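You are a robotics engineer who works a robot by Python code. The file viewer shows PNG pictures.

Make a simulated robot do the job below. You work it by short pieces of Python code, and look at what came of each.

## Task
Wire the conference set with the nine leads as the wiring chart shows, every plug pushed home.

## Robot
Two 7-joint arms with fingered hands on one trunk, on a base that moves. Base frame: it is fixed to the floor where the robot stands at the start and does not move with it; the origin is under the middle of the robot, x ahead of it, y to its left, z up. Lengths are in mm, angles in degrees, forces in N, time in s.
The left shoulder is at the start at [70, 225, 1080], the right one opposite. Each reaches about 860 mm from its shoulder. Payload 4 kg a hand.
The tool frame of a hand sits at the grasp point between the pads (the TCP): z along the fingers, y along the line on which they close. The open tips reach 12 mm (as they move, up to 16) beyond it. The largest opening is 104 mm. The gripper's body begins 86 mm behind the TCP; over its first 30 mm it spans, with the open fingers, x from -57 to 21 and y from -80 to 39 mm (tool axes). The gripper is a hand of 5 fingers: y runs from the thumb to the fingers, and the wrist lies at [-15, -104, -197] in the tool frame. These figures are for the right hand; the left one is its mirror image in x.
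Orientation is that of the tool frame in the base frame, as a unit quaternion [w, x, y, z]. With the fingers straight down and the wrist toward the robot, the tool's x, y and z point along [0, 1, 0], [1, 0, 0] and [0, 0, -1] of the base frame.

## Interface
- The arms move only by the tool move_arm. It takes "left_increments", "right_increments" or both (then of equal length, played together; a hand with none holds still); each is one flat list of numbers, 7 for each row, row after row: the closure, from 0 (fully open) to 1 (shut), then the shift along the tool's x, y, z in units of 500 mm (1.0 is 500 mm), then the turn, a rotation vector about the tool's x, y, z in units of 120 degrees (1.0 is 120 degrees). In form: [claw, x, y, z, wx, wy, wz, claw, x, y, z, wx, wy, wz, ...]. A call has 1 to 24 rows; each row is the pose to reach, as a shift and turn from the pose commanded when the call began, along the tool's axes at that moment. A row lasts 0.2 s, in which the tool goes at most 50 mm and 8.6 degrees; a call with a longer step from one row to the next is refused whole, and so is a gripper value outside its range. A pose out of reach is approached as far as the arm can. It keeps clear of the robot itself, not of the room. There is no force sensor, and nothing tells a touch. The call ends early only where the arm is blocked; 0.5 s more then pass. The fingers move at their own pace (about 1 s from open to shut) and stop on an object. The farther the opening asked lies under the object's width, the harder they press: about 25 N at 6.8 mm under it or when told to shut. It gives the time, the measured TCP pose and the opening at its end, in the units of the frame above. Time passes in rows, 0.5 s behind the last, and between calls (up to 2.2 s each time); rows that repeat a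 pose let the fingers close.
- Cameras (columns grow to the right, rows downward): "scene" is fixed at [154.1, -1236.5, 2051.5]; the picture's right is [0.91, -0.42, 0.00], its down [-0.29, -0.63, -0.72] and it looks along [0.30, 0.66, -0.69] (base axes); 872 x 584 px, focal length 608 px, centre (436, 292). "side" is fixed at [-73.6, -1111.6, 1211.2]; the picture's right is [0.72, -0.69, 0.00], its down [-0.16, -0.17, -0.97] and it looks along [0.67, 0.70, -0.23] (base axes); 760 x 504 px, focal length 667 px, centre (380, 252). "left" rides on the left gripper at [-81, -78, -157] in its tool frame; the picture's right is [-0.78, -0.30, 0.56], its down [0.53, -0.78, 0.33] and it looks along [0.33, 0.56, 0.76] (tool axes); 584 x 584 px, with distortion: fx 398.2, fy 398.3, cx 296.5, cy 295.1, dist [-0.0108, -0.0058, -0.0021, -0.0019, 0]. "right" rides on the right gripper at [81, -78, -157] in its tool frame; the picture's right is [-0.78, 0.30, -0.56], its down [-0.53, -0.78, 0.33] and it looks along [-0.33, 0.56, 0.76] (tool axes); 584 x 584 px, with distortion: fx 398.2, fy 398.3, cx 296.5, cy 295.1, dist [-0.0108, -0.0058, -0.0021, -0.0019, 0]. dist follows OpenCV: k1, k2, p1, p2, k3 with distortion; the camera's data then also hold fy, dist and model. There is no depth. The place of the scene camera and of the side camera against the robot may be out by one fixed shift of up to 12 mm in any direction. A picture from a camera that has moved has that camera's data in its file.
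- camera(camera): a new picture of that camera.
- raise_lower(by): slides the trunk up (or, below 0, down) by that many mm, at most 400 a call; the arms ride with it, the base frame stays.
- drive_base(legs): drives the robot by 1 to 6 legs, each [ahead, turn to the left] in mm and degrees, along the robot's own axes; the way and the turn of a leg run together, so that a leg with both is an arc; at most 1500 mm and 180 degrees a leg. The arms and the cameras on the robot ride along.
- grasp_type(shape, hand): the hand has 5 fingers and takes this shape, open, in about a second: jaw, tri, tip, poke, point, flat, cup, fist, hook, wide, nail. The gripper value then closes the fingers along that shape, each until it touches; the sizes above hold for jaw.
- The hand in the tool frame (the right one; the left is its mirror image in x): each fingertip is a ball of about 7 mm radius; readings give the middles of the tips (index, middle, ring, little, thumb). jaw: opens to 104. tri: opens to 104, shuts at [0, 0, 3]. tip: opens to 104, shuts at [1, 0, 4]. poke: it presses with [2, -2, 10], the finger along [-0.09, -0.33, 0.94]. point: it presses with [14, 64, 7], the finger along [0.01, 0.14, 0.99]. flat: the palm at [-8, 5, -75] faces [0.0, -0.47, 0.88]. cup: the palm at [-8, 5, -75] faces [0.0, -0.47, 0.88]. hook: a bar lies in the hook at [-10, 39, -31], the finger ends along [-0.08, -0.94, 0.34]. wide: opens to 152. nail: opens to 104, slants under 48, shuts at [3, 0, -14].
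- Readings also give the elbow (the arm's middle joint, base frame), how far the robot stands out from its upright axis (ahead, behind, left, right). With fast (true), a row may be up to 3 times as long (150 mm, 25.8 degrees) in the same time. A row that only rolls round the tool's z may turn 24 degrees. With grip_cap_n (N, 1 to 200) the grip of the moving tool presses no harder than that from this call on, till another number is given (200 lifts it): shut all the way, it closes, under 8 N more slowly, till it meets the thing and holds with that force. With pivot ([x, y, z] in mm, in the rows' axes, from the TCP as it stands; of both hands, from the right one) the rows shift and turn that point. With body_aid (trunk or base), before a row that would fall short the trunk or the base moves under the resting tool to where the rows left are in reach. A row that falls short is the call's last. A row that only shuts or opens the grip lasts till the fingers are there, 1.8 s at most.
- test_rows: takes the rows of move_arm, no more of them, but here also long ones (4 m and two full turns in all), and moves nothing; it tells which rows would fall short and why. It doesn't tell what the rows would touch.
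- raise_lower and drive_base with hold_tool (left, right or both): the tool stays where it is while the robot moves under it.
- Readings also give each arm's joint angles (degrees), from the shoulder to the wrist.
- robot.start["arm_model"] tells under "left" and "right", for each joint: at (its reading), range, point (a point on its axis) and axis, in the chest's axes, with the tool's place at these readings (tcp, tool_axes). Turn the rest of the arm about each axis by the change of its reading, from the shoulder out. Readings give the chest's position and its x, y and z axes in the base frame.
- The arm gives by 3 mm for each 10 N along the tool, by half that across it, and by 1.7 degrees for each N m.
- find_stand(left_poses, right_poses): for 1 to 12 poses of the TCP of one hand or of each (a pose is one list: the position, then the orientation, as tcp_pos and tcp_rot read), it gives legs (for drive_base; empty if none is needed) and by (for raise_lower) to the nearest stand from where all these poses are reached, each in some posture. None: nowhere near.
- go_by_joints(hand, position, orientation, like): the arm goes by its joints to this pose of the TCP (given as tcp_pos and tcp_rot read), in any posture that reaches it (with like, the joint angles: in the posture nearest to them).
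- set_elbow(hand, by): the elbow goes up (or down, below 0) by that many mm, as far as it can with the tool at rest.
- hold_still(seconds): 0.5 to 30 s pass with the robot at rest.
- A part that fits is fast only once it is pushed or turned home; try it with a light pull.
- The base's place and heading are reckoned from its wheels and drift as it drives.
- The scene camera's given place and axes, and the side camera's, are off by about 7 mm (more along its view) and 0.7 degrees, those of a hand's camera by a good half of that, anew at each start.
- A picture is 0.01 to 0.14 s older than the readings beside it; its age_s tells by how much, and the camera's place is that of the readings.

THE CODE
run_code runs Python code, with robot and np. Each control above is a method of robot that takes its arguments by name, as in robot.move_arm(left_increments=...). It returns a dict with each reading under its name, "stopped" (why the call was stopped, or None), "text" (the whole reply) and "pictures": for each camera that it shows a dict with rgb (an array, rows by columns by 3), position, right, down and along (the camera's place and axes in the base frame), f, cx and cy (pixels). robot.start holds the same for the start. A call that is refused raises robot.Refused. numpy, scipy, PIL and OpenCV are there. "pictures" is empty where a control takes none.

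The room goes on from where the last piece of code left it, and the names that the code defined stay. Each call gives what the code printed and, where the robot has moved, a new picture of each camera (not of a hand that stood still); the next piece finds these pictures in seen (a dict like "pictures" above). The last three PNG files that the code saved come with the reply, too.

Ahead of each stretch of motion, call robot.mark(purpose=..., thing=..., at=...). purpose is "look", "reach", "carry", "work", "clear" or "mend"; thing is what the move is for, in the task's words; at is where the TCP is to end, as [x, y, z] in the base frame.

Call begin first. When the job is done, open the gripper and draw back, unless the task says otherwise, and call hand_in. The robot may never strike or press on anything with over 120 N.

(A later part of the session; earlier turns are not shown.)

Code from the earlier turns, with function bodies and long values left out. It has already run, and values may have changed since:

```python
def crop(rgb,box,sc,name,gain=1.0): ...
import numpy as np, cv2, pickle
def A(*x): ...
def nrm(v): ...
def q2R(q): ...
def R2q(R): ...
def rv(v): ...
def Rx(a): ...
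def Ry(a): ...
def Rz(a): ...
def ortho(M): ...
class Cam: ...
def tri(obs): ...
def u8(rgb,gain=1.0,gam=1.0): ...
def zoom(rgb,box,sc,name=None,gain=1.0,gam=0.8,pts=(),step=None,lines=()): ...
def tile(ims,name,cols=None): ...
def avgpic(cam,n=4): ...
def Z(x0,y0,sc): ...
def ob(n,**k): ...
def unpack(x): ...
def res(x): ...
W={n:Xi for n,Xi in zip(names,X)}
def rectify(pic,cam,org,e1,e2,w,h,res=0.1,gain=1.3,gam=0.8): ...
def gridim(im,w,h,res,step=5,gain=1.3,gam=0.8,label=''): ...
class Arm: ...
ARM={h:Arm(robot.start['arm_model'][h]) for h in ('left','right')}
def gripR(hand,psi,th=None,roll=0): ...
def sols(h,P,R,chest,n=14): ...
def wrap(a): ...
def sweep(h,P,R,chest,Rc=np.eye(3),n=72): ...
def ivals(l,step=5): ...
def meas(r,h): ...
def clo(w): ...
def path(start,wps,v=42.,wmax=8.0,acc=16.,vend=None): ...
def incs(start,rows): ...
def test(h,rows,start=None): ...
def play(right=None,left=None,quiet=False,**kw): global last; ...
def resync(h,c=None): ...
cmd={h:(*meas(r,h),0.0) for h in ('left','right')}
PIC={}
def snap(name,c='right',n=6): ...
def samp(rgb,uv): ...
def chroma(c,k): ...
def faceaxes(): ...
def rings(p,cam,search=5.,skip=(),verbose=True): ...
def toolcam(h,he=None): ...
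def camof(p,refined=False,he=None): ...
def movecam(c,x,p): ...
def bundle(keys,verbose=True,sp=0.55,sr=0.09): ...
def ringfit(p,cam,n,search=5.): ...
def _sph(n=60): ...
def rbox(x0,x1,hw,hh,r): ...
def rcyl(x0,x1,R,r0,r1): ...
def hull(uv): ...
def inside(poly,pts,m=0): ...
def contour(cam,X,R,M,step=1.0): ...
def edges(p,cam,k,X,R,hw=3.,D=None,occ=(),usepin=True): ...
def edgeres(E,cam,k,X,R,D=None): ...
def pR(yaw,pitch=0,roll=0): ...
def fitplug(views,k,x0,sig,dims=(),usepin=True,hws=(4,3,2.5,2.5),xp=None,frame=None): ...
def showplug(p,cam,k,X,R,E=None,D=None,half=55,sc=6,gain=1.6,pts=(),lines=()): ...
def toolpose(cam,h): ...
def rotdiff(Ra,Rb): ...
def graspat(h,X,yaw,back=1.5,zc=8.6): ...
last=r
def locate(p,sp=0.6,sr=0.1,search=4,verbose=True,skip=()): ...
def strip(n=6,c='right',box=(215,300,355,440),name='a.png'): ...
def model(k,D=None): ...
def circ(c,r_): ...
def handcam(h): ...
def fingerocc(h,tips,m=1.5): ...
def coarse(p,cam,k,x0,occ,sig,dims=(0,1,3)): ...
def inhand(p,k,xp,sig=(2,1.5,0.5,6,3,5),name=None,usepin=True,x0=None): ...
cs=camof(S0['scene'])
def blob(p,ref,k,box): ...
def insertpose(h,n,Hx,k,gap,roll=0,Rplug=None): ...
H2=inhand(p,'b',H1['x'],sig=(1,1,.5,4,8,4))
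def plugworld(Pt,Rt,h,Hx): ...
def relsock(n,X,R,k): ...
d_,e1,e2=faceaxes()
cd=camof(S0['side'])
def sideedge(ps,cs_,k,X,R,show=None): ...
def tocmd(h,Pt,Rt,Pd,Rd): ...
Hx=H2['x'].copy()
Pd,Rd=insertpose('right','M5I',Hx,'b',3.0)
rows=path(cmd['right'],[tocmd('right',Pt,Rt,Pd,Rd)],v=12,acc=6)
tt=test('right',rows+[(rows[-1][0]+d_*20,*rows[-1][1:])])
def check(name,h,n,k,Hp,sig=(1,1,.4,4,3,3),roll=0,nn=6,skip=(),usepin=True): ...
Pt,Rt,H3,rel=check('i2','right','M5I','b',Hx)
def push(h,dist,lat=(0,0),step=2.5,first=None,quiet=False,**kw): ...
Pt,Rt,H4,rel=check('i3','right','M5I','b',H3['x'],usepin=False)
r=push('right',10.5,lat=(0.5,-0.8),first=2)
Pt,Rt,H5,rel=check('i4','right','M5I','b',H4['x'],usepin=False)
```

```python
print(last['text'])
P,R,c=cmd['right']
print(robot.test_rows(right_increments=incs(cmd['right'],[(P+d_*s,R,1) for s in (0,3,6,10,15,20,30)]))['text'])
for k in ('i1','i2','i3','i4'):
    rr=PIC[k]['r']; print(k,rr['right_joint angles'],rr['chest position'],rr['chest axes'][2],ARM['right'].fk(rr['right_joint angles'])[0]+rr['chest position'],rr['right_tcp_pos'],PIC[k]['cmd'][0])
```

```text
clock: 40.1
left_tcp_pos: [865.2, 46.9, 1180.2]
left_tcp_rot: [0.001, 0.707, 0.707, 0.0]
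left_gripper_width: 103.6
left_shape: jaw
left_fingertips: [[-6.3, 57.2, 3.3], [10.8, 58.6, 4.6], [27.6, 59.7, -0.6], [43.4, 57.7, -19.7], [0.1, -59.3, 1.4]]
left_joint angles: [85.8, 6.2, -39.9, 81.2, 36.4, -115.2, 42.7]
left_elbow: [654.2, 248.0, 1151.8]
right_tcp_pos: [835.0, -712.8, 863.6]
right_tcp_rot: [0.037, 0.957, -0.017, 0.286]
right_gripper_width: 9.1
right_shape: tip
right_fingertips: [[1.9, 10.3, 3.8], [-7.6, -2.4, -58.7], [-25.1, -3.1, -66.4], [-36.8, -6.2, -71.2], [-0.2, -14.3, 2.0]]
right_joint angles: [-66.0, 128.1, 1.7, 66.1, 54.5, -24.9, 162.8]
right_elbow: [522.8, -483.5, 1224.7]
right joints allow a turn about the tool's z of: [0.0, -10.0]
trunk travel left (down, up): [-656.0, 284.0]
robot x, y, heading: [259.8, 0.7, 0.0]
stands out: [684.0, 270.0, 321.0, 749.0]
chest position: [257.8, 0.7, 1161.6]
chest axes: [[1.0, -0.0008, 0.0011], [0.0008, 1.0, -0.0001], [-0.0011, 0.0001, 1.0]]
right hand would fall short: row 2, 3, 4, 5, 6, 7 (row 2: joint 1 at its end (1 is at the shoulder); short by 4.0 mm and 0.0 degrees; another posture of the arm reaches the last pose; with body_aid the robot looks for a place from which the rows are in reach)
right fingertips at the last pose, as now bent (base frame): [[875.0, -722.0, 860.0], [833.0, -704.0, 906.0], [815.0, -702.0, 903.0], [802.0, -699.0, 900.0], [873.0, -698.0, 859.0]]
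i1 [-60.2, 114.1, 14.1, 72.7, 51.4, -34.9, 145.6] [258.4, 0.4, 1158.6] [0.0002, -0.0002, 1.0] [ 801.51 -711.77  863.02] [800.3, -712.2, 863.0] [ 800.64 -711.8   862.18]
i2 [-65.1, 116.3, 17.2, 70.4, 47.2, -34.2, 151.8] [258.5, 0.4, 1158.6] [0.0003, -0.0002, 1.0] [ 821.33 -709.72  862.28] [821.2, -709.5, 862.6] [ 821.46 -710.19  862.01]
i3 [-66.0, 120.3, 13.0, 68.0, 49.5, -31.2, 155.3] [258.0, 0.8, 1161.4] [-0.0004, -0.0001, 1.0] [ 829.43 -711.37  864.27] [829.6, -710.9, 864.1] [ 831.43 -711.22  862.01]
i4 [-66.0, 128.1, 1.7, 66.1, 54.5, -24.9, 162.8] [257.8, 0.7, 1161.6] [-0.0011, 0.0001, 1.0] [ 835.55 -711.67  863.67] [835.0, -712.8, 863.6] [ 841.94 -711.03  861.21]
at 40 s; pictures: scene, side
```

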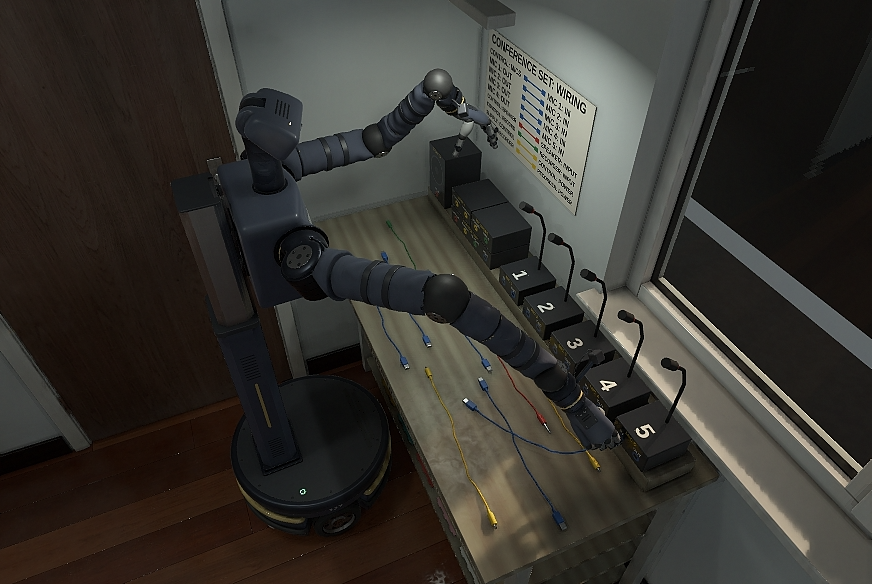

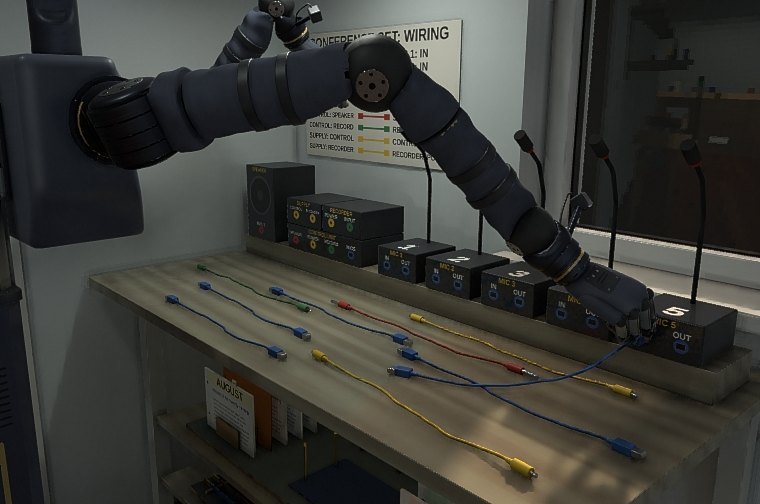

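```python
robot.mark(purpose='mend',thing='blue plug into MIC 5: IN',at=[836,-712,863])
r=push('right',-3.5,lat=(0,0),step=4)
r=robot.raise_lower(by=-40,hold_tool='right'); last=r; print(r['stopped'],r['right_tcp_pos'],cmd['right'][0],r['right_joint angles'],r['right_fingertips'],r['left_tcp_pos'],r['chest position'])
P,R,c=cmd['right']
print(robot.test_rows(right_increments=incs(cmd['right'],[(P+d_*s,R,1) for s in (0,3,6,10,15,20,30)]))['text'])
Pt,Rt,H6,rel=check('i5','right','M5I','b',H5['x'],usepin=False)
```

```text
r t40.7 [ 833.9 -711.2  862.1] err [-4.55 -0.27  0.89] [ 0.22 -0.13 -0.17] w 9.2 q [-66. 128.   2.  66.  53. -25. 164.] el [ 522. -486. 1226.] cz 1161.7
None [834.0, -711.1, 862.4] [ 838.45 -710.93  861.21] [-57.8, 127.6, -1.6, 69.6, 58.3, -26.3, 156.6] [[1.9, 10.3, 3.8], [-7.6, -2.4, -58.7], [-25.1, -3.1, -66.4], [-36.8, -6.2, -71.2], [0.7, -14.5, 1.9]] [866.6, 47.1, 1141.1] [255.9, 1.6, 1123.6]
every row is in reach
right fingertips at the last pose, as now bent (base frame): [[871.0, -722.0, 860.0], [830.0, -704.0, 907.0], [812.0, -702.0, 903.0], [799.0, -700.0, 901.0], [871.0, -698.0, 860.0]]
located [0. 0. 0. 0. 0. 0.] {}
in hand [ 3.97  3.55 -5.32  3.36  3.23  2.  ] sd [0.14 0.19 0.38 0.74 1.36 1.92] mad 0.07 63 tip [29.09  5.02 -3.9 ]
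true-cmd [-4.15  0.34  0.94] tip rel M5I (array([ 9.54,  3.23, -0.14]), array([ 1.95, -1.56, -1.11]))
at 42 s; pictures: scene, left, side, a.png
```

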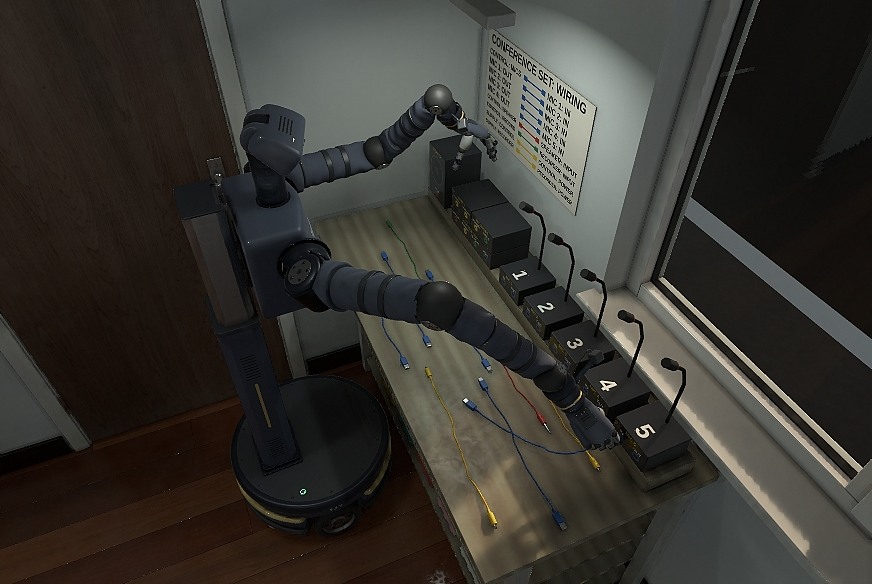

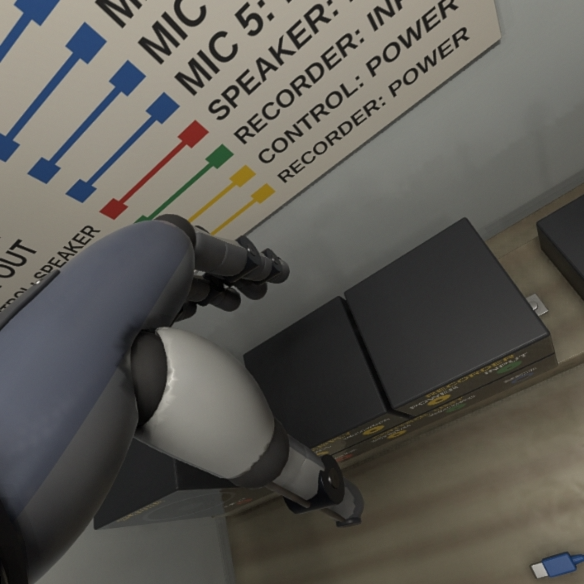

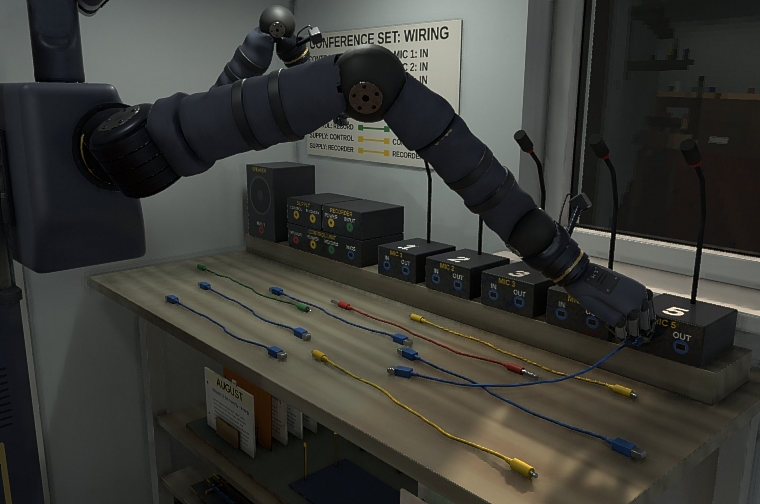

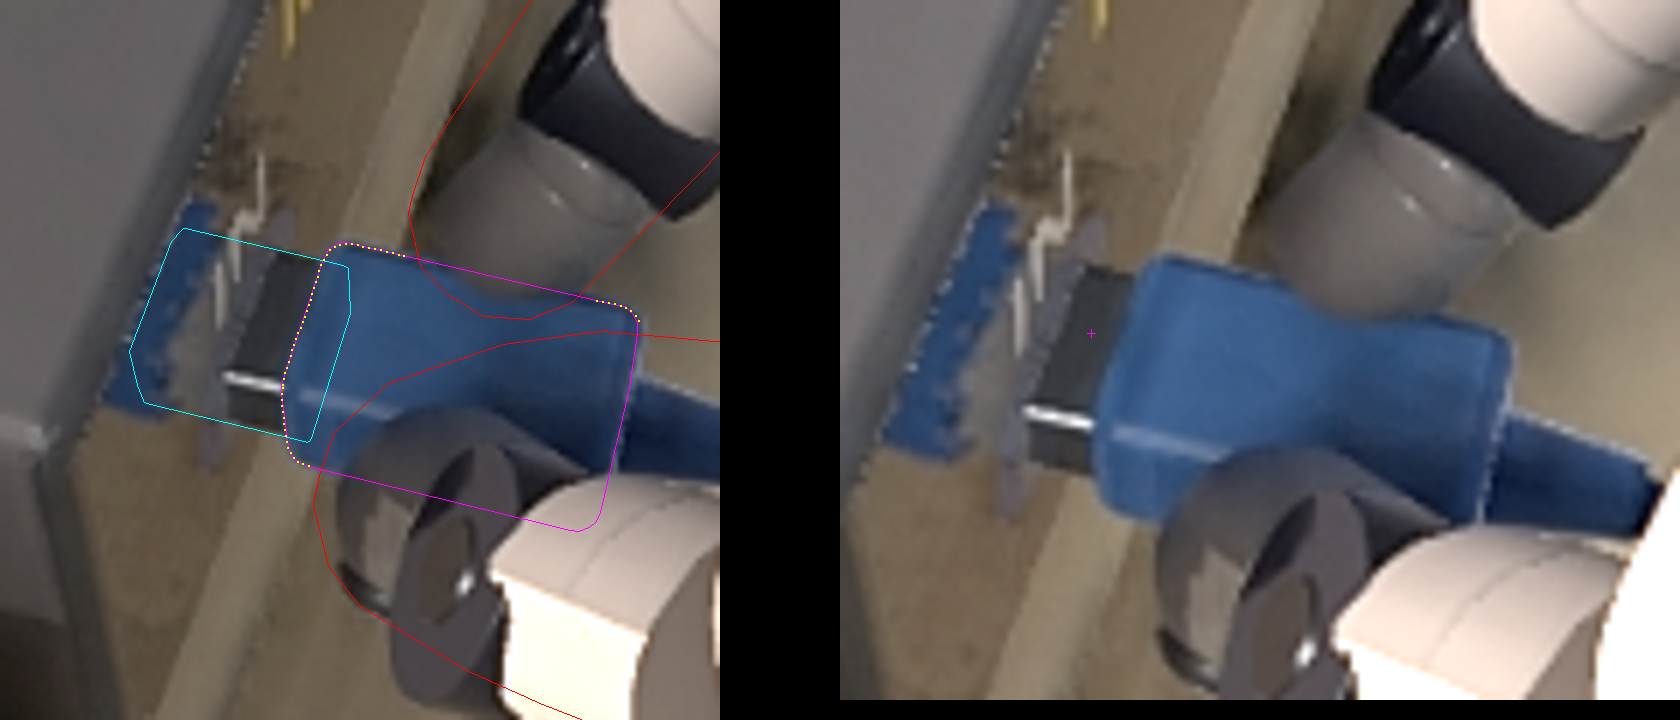

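```python
robot.mark(purpose='work',thing='blue plug into MIC 5: IN',at=[840,-711,862])
r=push('right',6,step=2,grip_cap_n=14); print(r['right_fingertips'],r['chest position'],r['chest axes'][2])
def peek(name,h,k,Hp,box=None,sc=8):
    p=snap(name,h,4); Hn=inhand(p,k,Hp,sig=(1.5,1,.4,4,3,3),usepin=False)
    box=box or ((215,320,345,420) if h=='right' else (248,320,378,420))
    tile([Hn['im'],zoom(p['rgb'],box,sc,None,2.2,step=10)],'a.png'); return Hn
H7=peek('i6','right','b',H6['x'])
```

```text
r t43.1 [ 838.5 -711.9  862.7] err [-5.94 -0.8   1.49] [ 0.11 -0.24 -0.2 ] w 8.2 q [-59. 126.   2.  68.  60. -28. 153.] el [ 507. -490. 1208.] cz 1122.5
[[1.4, 8.7, 4.1], [-7.6, -2.4, -58.7], [-25.1, -3.1, -66.4], [-36.8, -6.2, -71.2], [0.2, -13.9, 3.0]] [257.2, 0.9, 1122.5] [-0.0012, 0.0, 1.0]
in hand [10.27  4.23 -5.25  0.98  2.85  1.05] sd [0.15 0.21 0.39 0.99 1.77 1.47] mad 0.11 77 tip [35.44  4.66 -3.99]
at 43 s; pictures: scene, right, side
```

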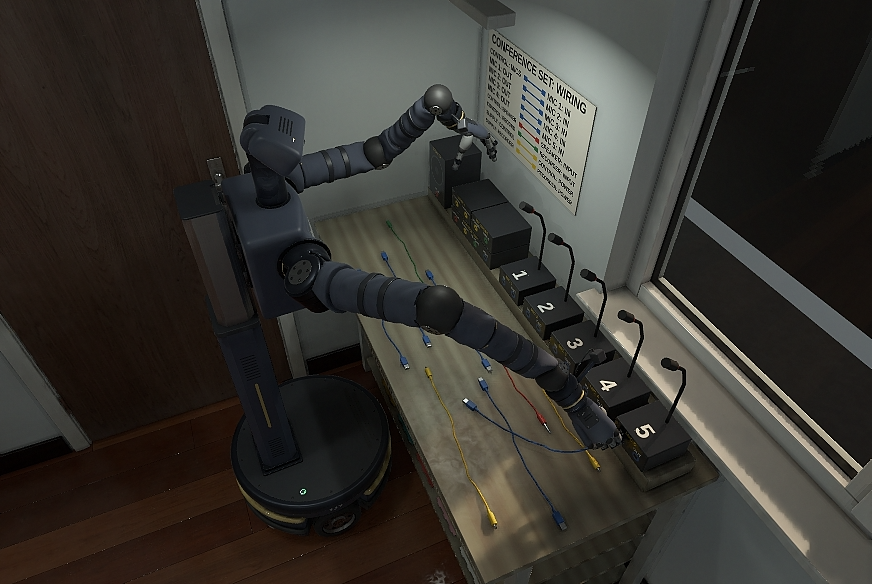

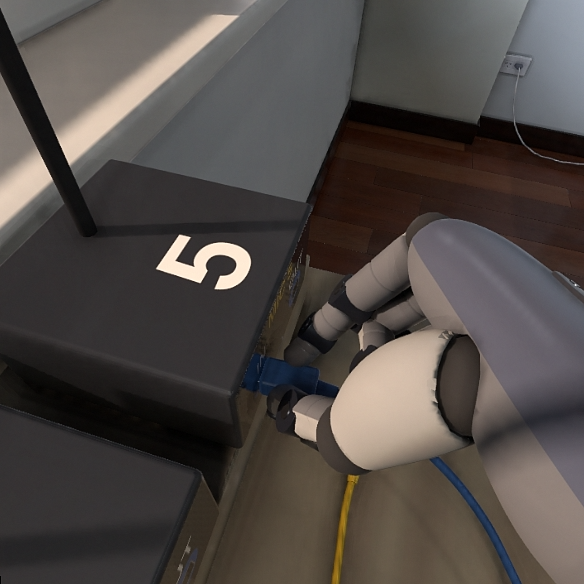

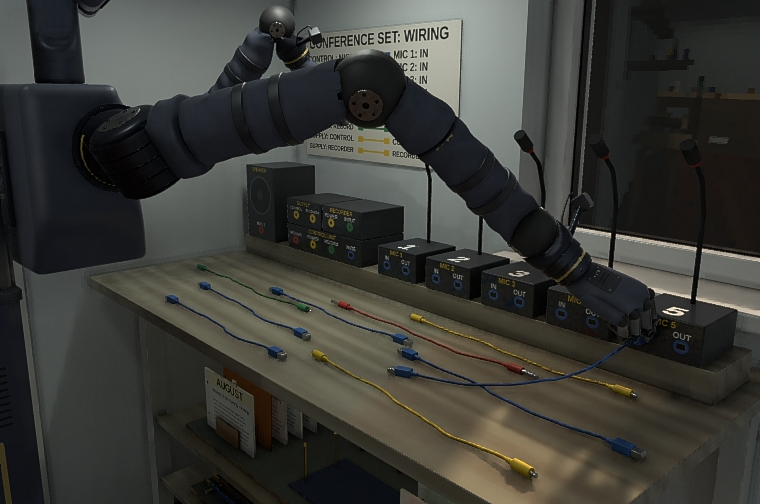

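```python
tile([zoom(PIC[k]['rgb'],(225,335,325,410),8,None,2.5,step=10) for k in ('i4','i5','i6')]+[zoom(avgpic('side',4)['rgb'],(610,310,670,355),13,None,2.5)],'b.png',2)
```

```text
at 43 s; pictures: b.png
```

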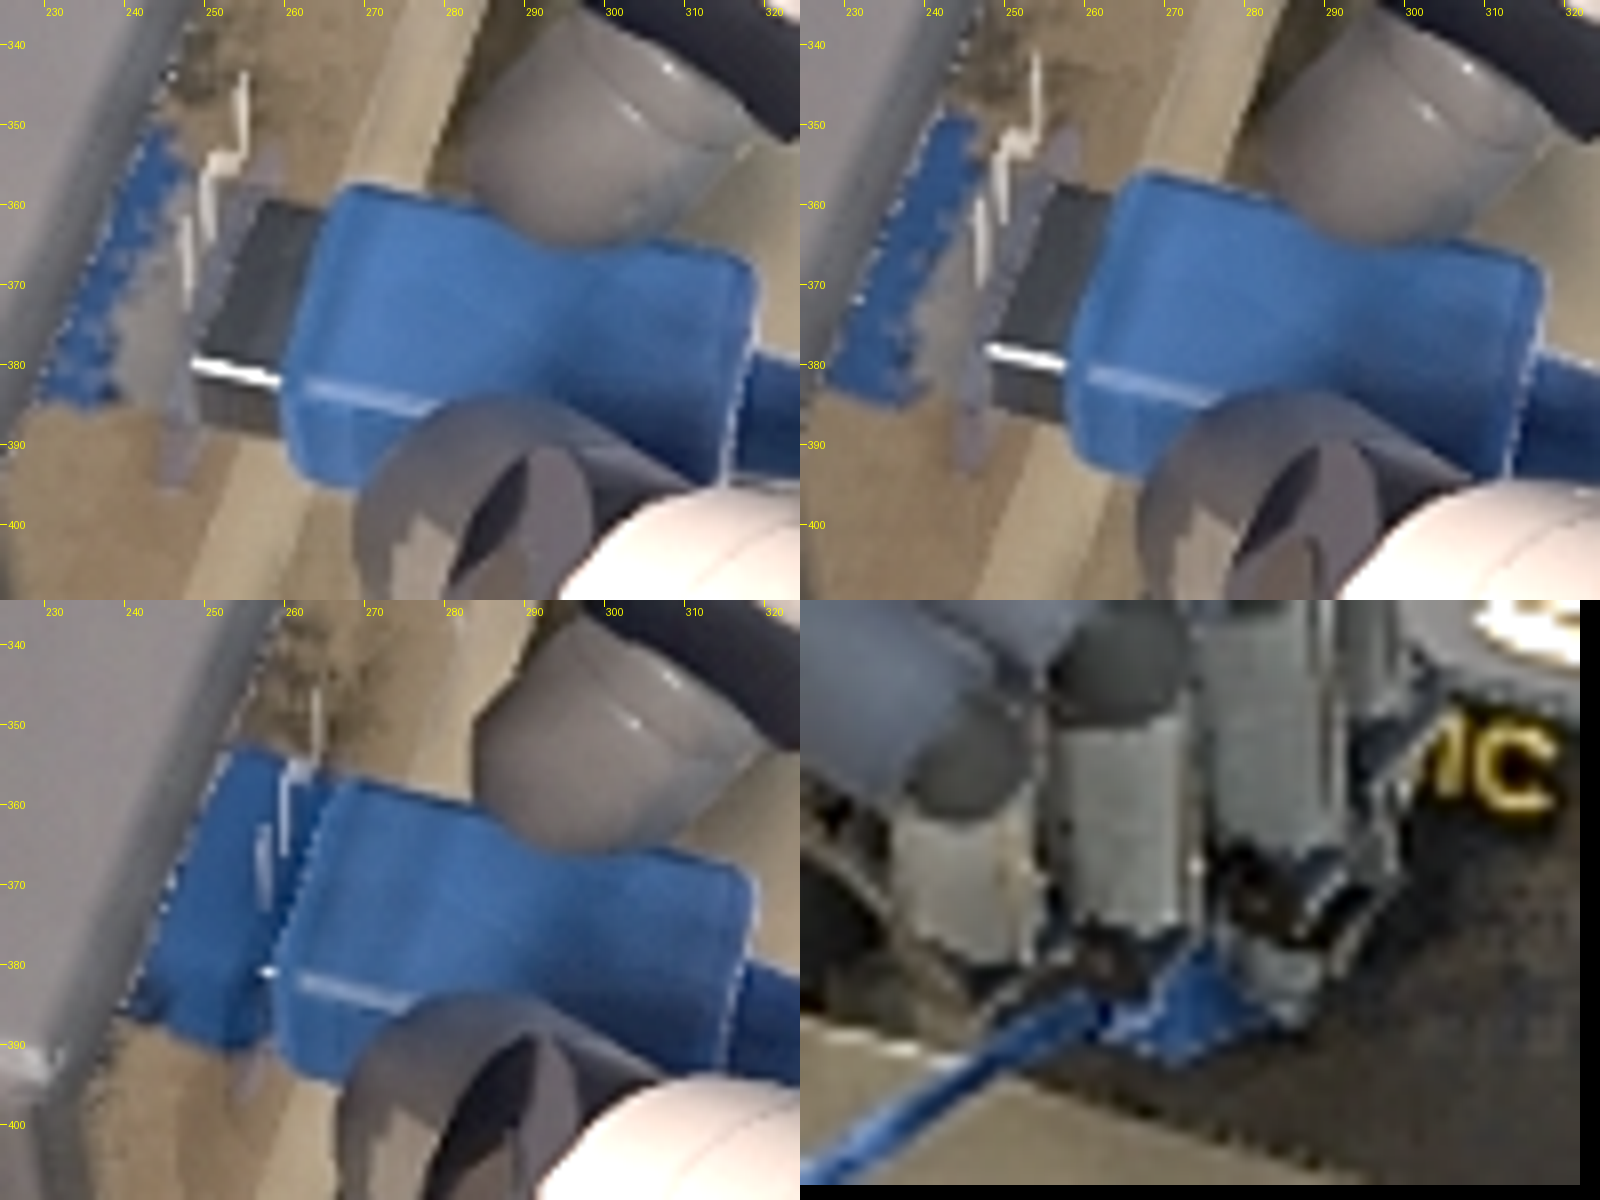

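```python
r=push('right',3,step=1.5); print(r['right_fingertips'],r['chest position'],r['chest axes'][2])
p=snap('i7','right',4)
tile([zoom(PIC[k]['rgb'],(225,335,325,410),8,None,2.5,step=10) for k in ('i6','i7')],'b.png',2)
```

```text
r t43.9 [ 840.  -711.8  862.9] err [-7.44 -0.61  1.69] [ 0.22  0.01 -0.17] w 8.2 q [-59. 127.   2.  68.  60. -28. 152.] el [ 507. -487. 1207.] cz 1121.9
[[1.4, 8.7, 4.1], [-7.6, -2.4, -58.7], [-25.1, -3.1, -66.4], [-36.8, -6.2, -71.2], [0.2, -13.9, 3.0]] [256.2, 1.4, 1121.9] [-0.002, 0.0004, 1.0]
at 44 s; pictures: scene, side, b.png
```

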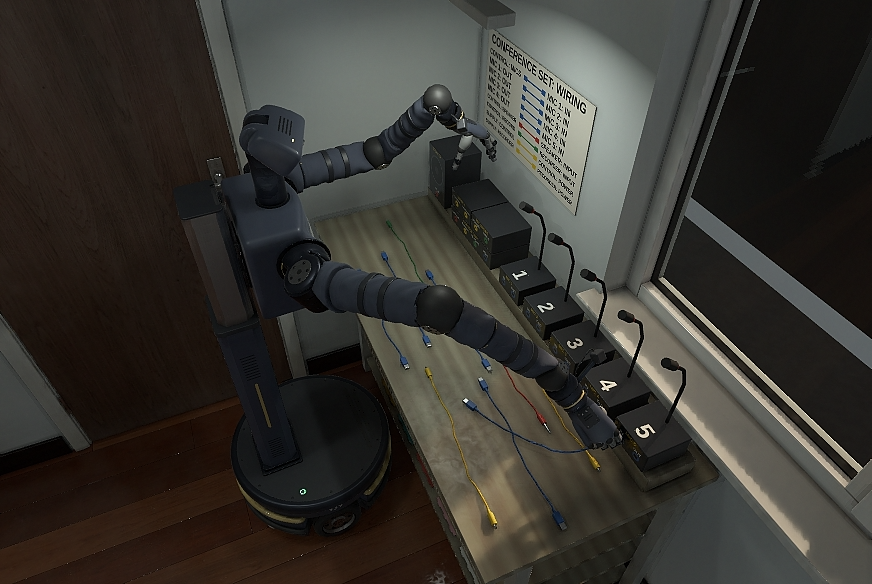

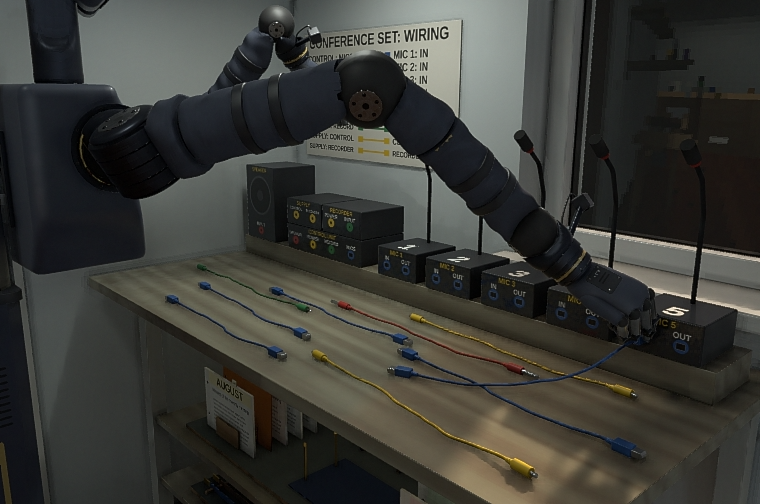

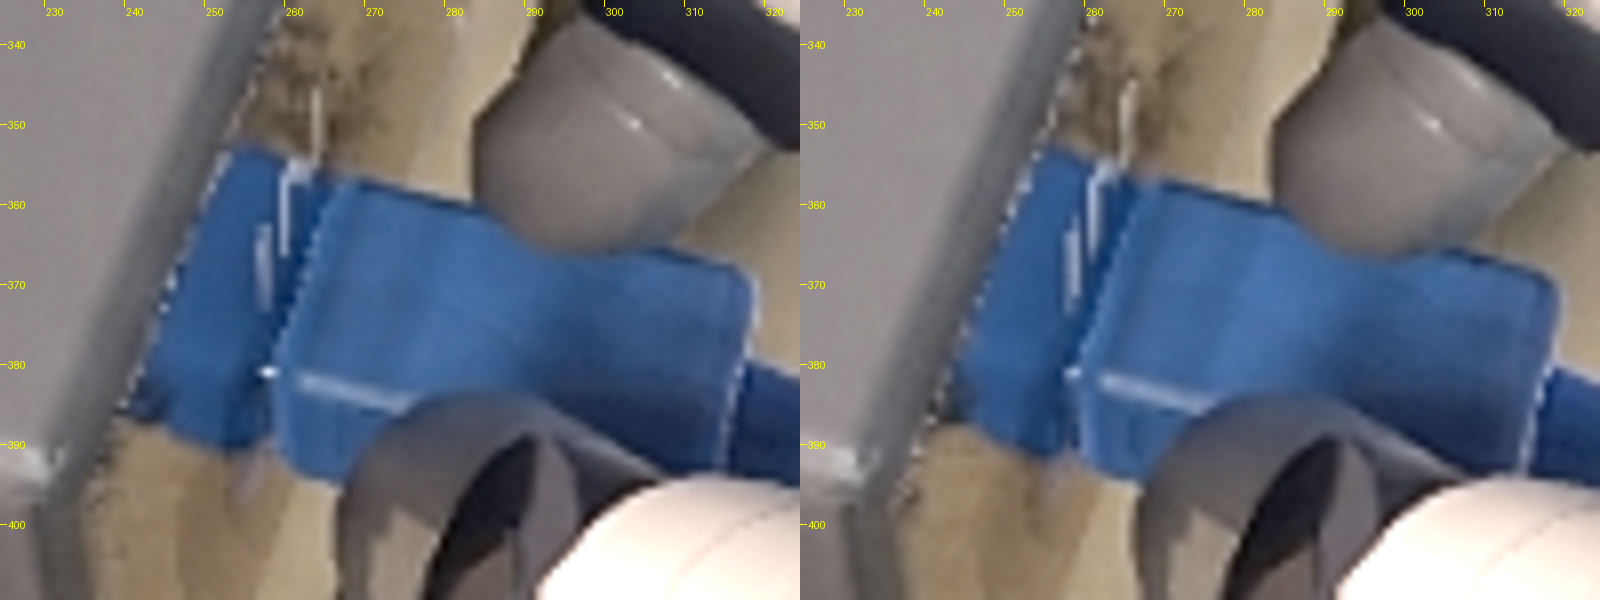

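```python
r=push('right',-10.5,step=3.5); print(r['right_fingertips'],r['chest position'],r['chest axes'][2])
p=snap('i8','right',4)
tile([zoom(PIC[k]['rgb'],(225,335,325,410),8,None,2.5,step=10) for k in ('i7','i8')],'b.png',2)
```

```text
r t45.4 [ 836.2 -710.4  862.3] err [-0.75  0.48  1.09] [ 0.11 -0.48  0.17] w 7.6 q [-57. 125.   2.  70.  57. -28. 154.] el [ 501. -495. 1206.] cz 1121.2
[[1.4, 9.7, 4.2], [-7.6, -2.4, -58.7], [-25.1, -3.1, -66.4], [-36.8, -6.2, -71.2], [3.1, -14.7, 2.8]] [258.9, -0.5, 1121.2] [0.0006, -0.0006, 1.0]
at 46 s; pictures: scene, side, b.png
```

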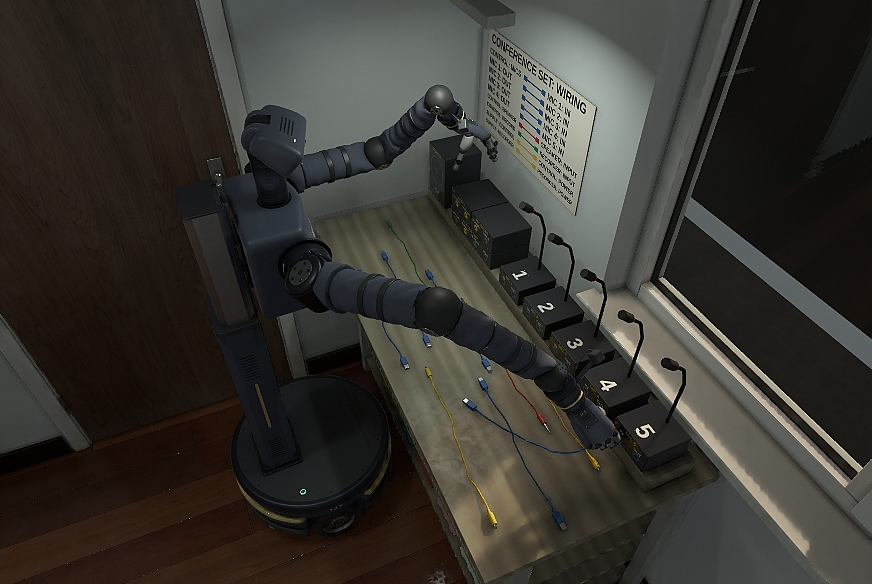

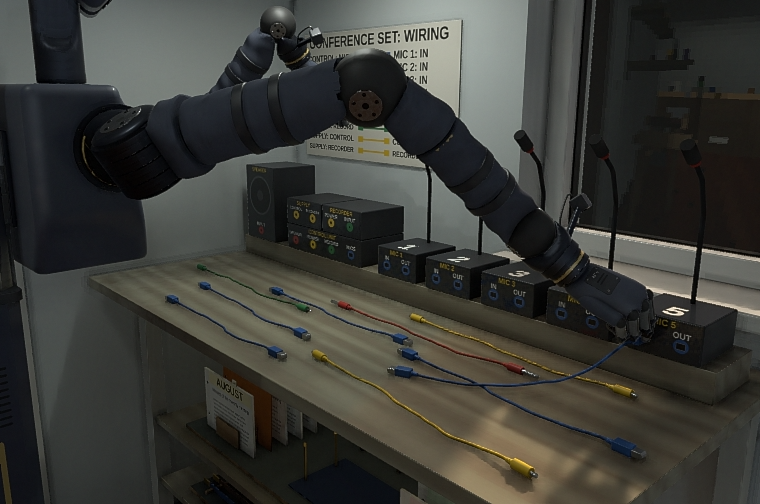

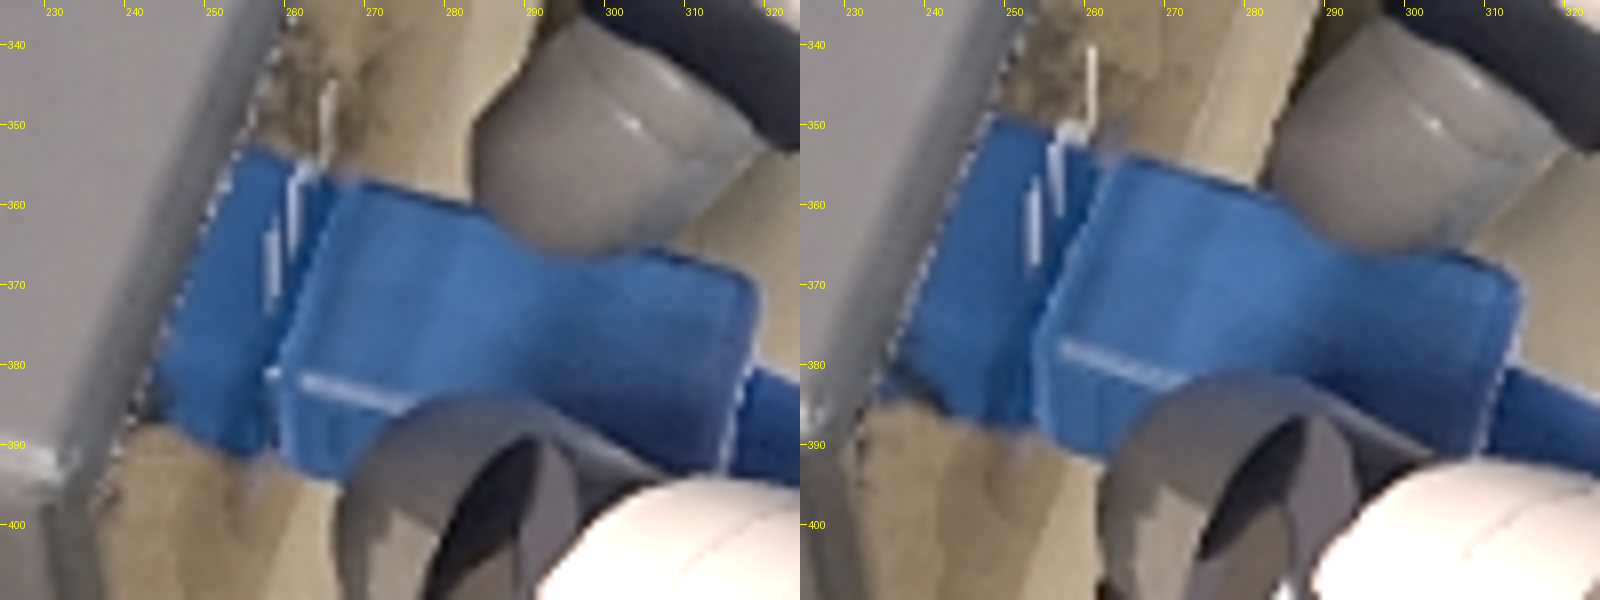

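```python
r=push('right',-4,step=2); print(r['right_fingertips'],r['chest position'],r['chest axes'][2])
p=snap('i9','right',4)
tile([zoom(PIC[k]['rgb'],(225,335,325,410),8,None,2.5,step=10) for k in ('i8','i9')],'b.png',2)
```

```text
r t46.2 [ 836.1 -711.2  860.6] err [ 3.15 -0.43 -0.61] [ 0.18 -0.59  0.32] w 7.3 q [-57. 125.   2.  70.  56. -28. 155.] el [ 500. -494. 1211.] cz 1121.8
[[1.1, 9.0, 3.9], [-7.6, -2.4, -58.7], [-25.1, -3.1, -66.4], [-36.8, -6.2, -71.2], [3.1, -14.7, 2.8]] [259.0, 0.2, 1121.8] [0.0015, -0.0006, 1.0]
at 46 s; pictures: scene, side, b.png
```

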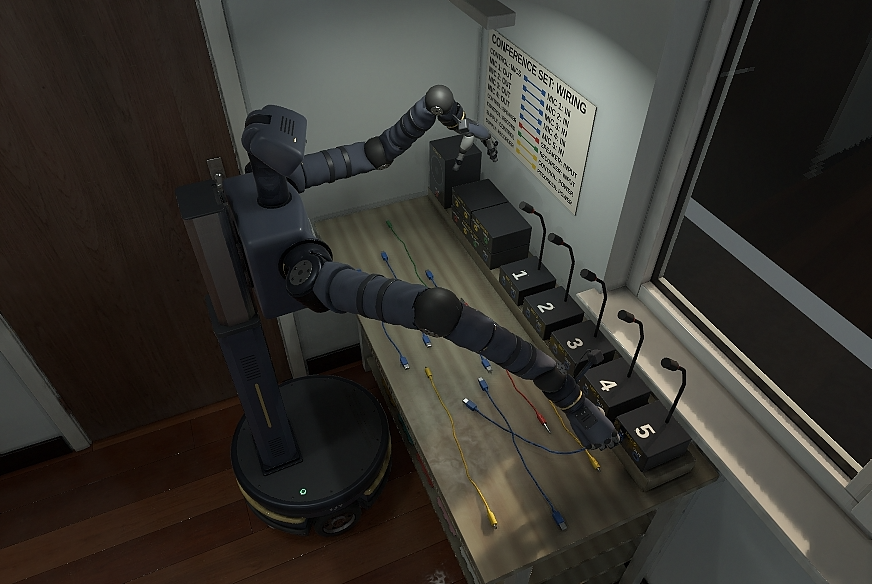

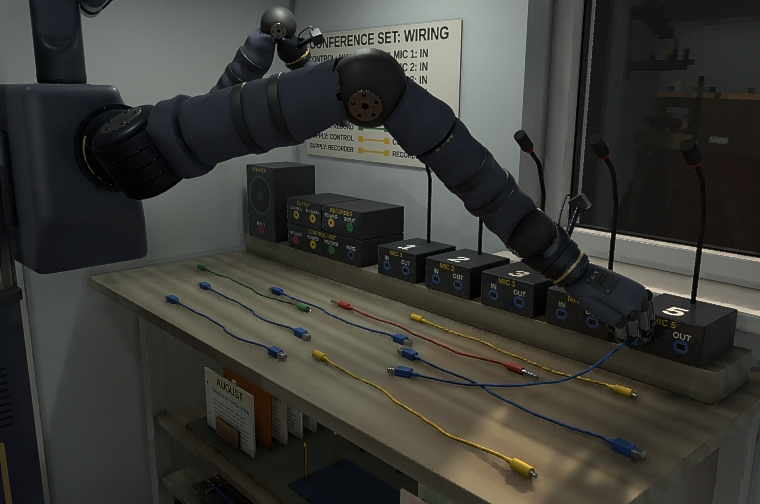

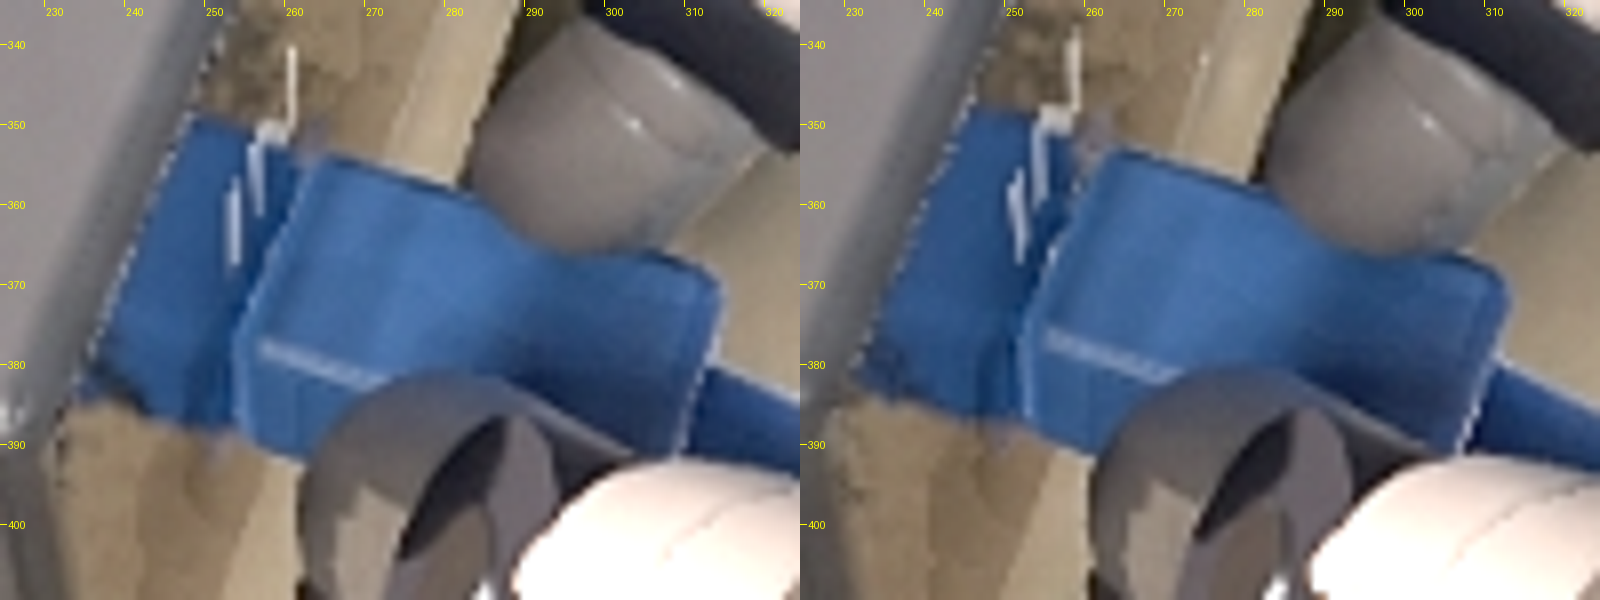

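```python
def findplug(k,guess,yaw,views,show=True,zc=None,sig=(4,4,.3,15,.5,.5),roll=0,hws=(3,2.5,2)):
    x0=np.r_[guess[:2],zc or 789.3,yaw,0,roll]
    x=coarse(views[0][0],views[0][1],k,x0,views[0][2],(5,5,1,12,1,1))
    F=fitplug(views,k,x,sig,usepin=False,hws=hws); print('plug',F['x'],'sd',F['sd'],'mad %.2f'%F['mad'])
    F['ims']=[showplug(v[0],v[1],k,F['X'],F['R'],E,half=(h:=int(max(18,32*v[1].f/np.linalg.norm(F['X']-v[1].C)))),sc=300/h) for v,E in zip(views,F['Es'])]
    if show: tile(F['ims'],'a.png')
    return F
def fixedviews(n=4): return [(avgpic('scene',n),cs,()),(avgpic('side',n),cd,())]
FV=fixedviews()
g=tri([(cs,A(471,404.5)),(cd,A(402,372))]); print(g)
Fb=findplug('b',g[0],105,FV)
chest=np.array(last['chest position'])
for nm,P,R in [('pick',*graspat('right',Fb['X'],Fb['x'][3])),('M4O',A(845,-626,862),gripR('right',0))]:
    S=[s for s in sweep('right',P,R,chest,n=24) if s[3]>2 and -20<s[0]<170 and s[2][2]>870]
    print(nm)
    for s_ in S: print('  ',s_[0],np.round(s_[1]),np.round(s_[2]))
```

```text
(array([ 613.2 , -448.34,  787.05]), array([-0.5 , -0.29,  0.34,  0.11]))
plug [ 612.05 -451.55  789.37  108.22   -0.03    0.05] sd [0.42 0.51 0.26 3.34 0.49 0.5 ] mad 0.15
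pick
   45.0 [-13.  43.  38.  89.  93. -95. -26.] [ 293. -457.  889.]
   45.0 [-13.  43.  38.  89. -87.  95. 154.] [ 293. -457.  889.]
   45.0 [ 167.  137. -142.   89.   93.  -95.  -26.] [ 293. -457.  889.]
   45.0 [ 167.  137. -142.   89.  -87.   95.  154.] [ 293. -457.  889.]
   60.0 [-21.  51.  33.  89. 104. -84. -27.] [ 273. -488.  929.]
   60.0 [-21.  51.  33.  89. -76.  84. 153.] [ 273. -488.  929.]
   75.0 [-30.  60.  29.  89. 115. -74. -31.] [ 264. -514.  976.]
   75.0 [-30.  60.  29.  89. -65.  74. 149.] [ 264. -514.  976.]
   90.0 [-41.  69.  28.  89. 127. -65. -37.] [ 268. -535. 1026.]
   90.0 [-41.  69.  28.  89. -53.  65. 143.] [ 268. -535. 1026.]
   105.0 [-59.  77.  34.  89. 142. -57. -45.] [ 284. -549. 1077.]
   105.0 [-59.  77.  34.  89. -38.  57. 135.] [ 284. -549. 1077.]
   120.0 [  68.   96. -105.   89.  159.  -52.  -57.] [ 312. -555. 1123.]
   120.0 [  68.   96. -105.   89.  -21.   52.  123.] [ 312. -555. 1123.]
   135.0 [ -7. 100. -41.  89.  -1.  50. 109.] [ 349. -552. 1163.]
   150.0 [-31. 108. -29.  89.  18.  51.  96.] [ 392. -541. 1194.]
   165.0 [ -43.  117.  -28.   89. -144.  -56.  -96.] [ 440. -522. 1214.]
   165.0 [-43. 117. -28.  89.  36.  56.  84.] [ 440. -522. 1214.]
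M4O
   -15.0 [ 36.  13.  42.  85. -18. -69.  53.] [ 527. -312.  872.]
   15.0 [ 25.  30.  23.  85.  -3. -72.  75.] [ 463. -395.  872.]
   30.0 [ 21.  39.  14.  85.   4. -72.  86.] [ 437. -436.  892.]
   45.0 [ 19.  49.   4.  85.  11. -71.  97.] [ 417. -474.  923.]
   60.0 [ 19.  59.  -8.  85.  18. -68. 108.] [ 405. -505.  964.]
   60.0 [  19.   59.   -8.   85. -162.   68.  -72.] [ 405. -505.  964.]
   75.0 [ 25.  68. -25.  85.  25. -64. 118.] [ 401. -528. 1011.]
   75.0 [  25.   68.  -25.   85. -155.   64.  -62.] [ 401. -528. 1011.]
   90.0 [ 46.  76. -55.  85.  31. -59. 129.] [ 406. -540. 1062.]
   90.0 [  46.   76.  -55.   85. -149.   59.  -51.] [ 406. -540. 1062.]
   105.0 [  88.   77. -108.   85.   36.  -54.  139.] [ 420. -542. 1113.]
   105.0 [  88.   77. -108.   85. -144.   54.  -41.] [ 420. -542. 1113.]
   120.0 [-63. 109.  33.  85.  40. -47. 150.] [ 441. -533. 1160.]
   120.0 [ -63.  109.   33.   85. -140.   47.  -30.] [ 441. -533. 1160.]
   135.0 [-53. 118.  13.  85.  42. -40. 161.] [ 468. -514. 1201.]
   135.0 [ -53.  118.   13.   85. -138.   40.  -19.] [ 468. -514. 1201.]
   150.0 [ -52.  128.   -0.   85. -137.   33.   -6.] [ 500. -485. 1232.]
   165.0 [ -53.  138.  -11.   85.   39.  -26. -170.] [ 533. -449. 1252.]
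   165.0 [ -53.  138.  -11.   85. -141.   26.   10.] [ 533. -449. 1252.]
at 46 s; pictures: a.png
```

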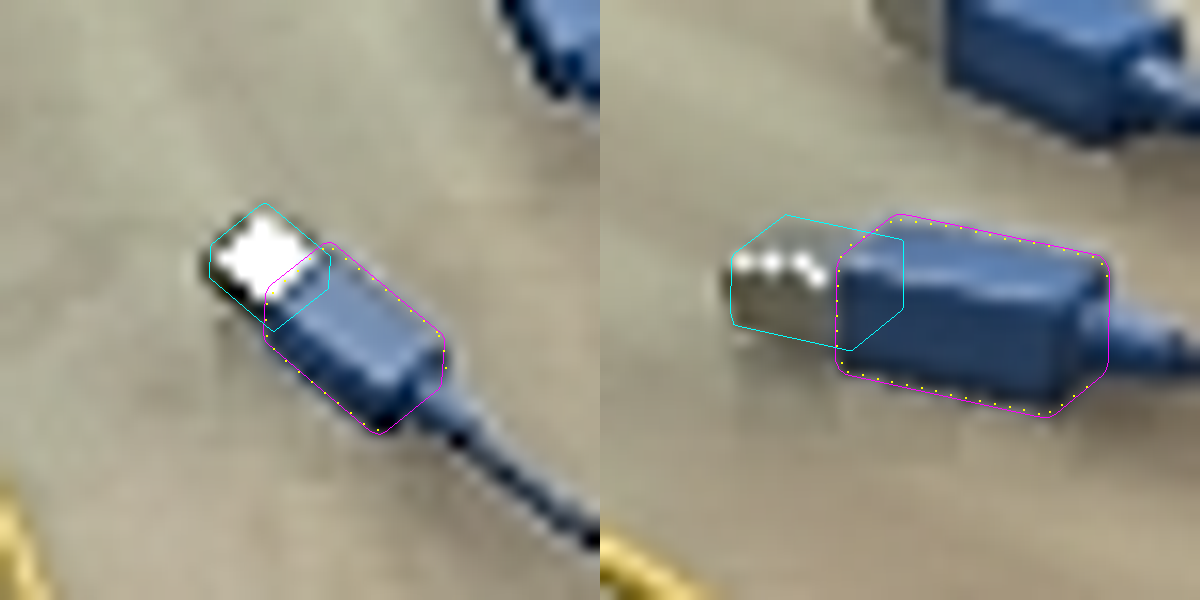

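```python
def jpath(h,q0,q1,n=8):
    sg=1 if h=='right' else -1; chest=np.array(last['chest position'])
    for t in np.linspace(0,1,n+1):
        p,R_,pts,_=ARM[h].fk(q0+(q1-q0)*t,True); p=p+chest
        hand=np.array([p+R_@A(sg*a,b,c) for a,b,c in [(0,30,10),(0,-32,10),(-45,30,-35),(-55,30,-70),(20,40,-60),(-30,20,-25)]])
        print('  %.2f'%t,np.round(p),'hand maxx %.0f minz %.0f'%(hand[:,0].max(),hand[:,2].min()),'cam',np.round(p+R_@A(81*sg,-78,-157)),'el',np.round(pts[3]+chest),'wr',np.round(pts[5]+chest))
def post(h,P,R,sw,br,n=36):
    chest=np.array(last['chest position'])
    S=[s for s in sweep(h,P,R,chest,n=n) if s[1][5]*br>0 and s[1][1]<90 and s[3]>2]
    return min(S,key=lambda s:abs(s[0]-sw))[1]
Pg,Rg=graspat('right',Fb['X'],Fb['x'][3]); Ph=Pg+A(-14,-4,48)
Pr=A(805,-708,915); qr,e,_=ARM['right'].ik(Pr-chest,cmd['right'][1],last['right_joint angles']); print(np.round(qr))
for sw,br in ((80,1),(100,1),(80,-1)):
    q1=post('right',Ph,Rg,sw,br); print(np.round(q1)); jpath('right',qr,q1)
```

```text
[-38. 123.  -8.  80.  58. -33. 148.]
[-44.  64.  42.  94. -59.  73. 152.]
  0.00 [ 805. -708.  915.] hand maxx 812 minz 905 cam [ 791. -618. 1085.] el [ 453. -504. 1247.] wr [ 690. -588. 1065.]
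  0.12 [ 840. -650.  899.] hand maxx 854 minz 891 cam [ 783. -586. 1072.] el [ 433. -523. 1218.] wr [ 680. -585. 1041.]
  0.25 [ 854. -587.  898.] hand maxx 876 minz 888 cam [ 765. -556. 1066.] el [ 410. -538. 1188.] wr [ 670. -583. 1024.]
  0.38 [ 846. -529.  905.] hand maxx 874 minz 890 cam [ 736. -533. 1064.] el [ 385. -548. 1158.] wr [ 657. -583. 1011.]
  0.50 [ 817. -481.  911.] hand maxx 848 minz 896 cam [ 701. -517. 1061.] el [ 359. -554. 1127.] wr [ 642. -585. 1003.]
  0.62 [ 774. -450.  910.] hand maxx 805 minz 897 cam [ 661. -508. 1055.] el [ 332. -554. 1097.] wr [ 623. -591.  997.]
  0.75 [ 721. -436.  896.] hand maxx 753 minz 885 cam [ 619. -506. 1045.] el [ 303. -550. 1068.] wr [ 601. -599.  993.]
  0.88 [ 662. -440.  872.] hand maxx 707 minz 861 cam [ 577. -509. 1031.] el [ 275. -541. 1041.] wr [ 574. -608.  991.]
  1.00 [ 600. -459.  842.] hand maxx 655 minz 835 cam [ 536. -515. 1016.] el [ 247. -526. 1015.] wr [ 542. -619.  989.]
[-56.  69.  46.  94. -51.  67. 147.]
  0.00 [ 805. -708.  915.] hand maxx 812 minz 905 cam [ 791. -618. 1085.] el [ 453. -504. 1247.] wr [ 690. -588. 1065.]
  0.12 [ 839. -649.  891.] hand maxx 852 minz 883 cam [ 786. -583. 1065.] el [ 437. -522. 1218.] wr [ 682. -582. 1037.]
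  0.25 [ 852. -586.  883.] hand maxx 873 minz 874 cam [ 770. -552. 1054.] el [ 418. -536. 1189.] wr [ 673. -578. 1016.]
  0.38 [ 844. -528.  884.] hand maxx 872 minz 871 cam [ 743. -527. 1048.] el [ 396. -546. 1161.] wr [ 660. -577. 1001.]
  0.50 [ 818. -482.  888.] hand maxx 848 minz 874 cam [ 709. -511. 1044.] el [ 371. -552. 1135.] wr [ 645. -579.  991.]
  0.62 [ 776. -451.  888.] hand maxx 808 minz 876 cam [ 669. -503. 1040.] el [ 343. -555. 1110.] wr [ 626. -585.  986.]
  0.75 [ 724. -437.  880.] hand maxx 757 minz 870 cam [ 626. -501. 1033.] el [ 313. -553. 1088.] wr [ 603. -594.  984.]
  0.88 [ 665. -440.  864.] hand maxx 708 minz 853 cam [ 581. -506. 1025.] el [ 281. -547. 1068.] wr [ 575. -605.  985.]
  1.00 [ 600. -459.  842.] hand maxx 655 minz 835 cam [ 536. -515. 1016.] el [ 249. -538. 1051.] wr [ 542. -619.  989.]
[-44.  64.  42.  94. 121. -73. -28.]
  0.00 [ 805. -708.  915.] hand maxx 812 minz 905 cam [ 791. -618. 1085.] el [ 453. -504. 1247.] wr [ 690. -588. 1065.]
  0.12 [ 774. -683.  863.] hand maxx 780 minz 854 cam [ 786. -606. 1040.] el [ 433. -523. 1218.] wr [ 680. -585. 1041.]
  0.25 [ 743. -647.  823.] hand maxx 758 minz 809 cam [ 775. -587. 1003.] el [ 410. -538. 1188.] wr [ 670. -583. 1024.]
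  0.38 [ 714. -606.  796.] hand maxx 744 minz 778 cam [ 757. -563.  979.] el [ 385. -548. 1158.] wr [ 657. -583. 1011.]
  0.50 [ 687. -564.  785.] hand maxx 731 minz 762 cam [ 732. -537.  970.] el [ 359. -554. 1127.] wr [ 642. -585. 1003.]
  0.62 [ 662. -525.  787.] hand maxx 717 minz 763 cam [ 698. -516.  976.] el [ 332. -554. 1097.] wr [ 623. -591.  997.]
  0.75 [ 640. -494.  799.] hand maxx 700 minz 778 cam [ 653. -505.  992.] el [ 303. -550. 1068.] wr [ 601. -598.  993.]
  0.88 [ 619. -472.  819.] hand maxx 677 minz 803 cam [ 598. -505. 1008.] el [ 275. -541. 1041.] wr [ 574. -608.  991.]
  1.00 [ 600. -459.  842.] hand maxx 655 minz 835 cam [ 536. -515. 1016.] el [ 247. -526. 1015.] wr [ 542. -618.  989.]
at 46 s; pictures: none, as the robot has not moved
```

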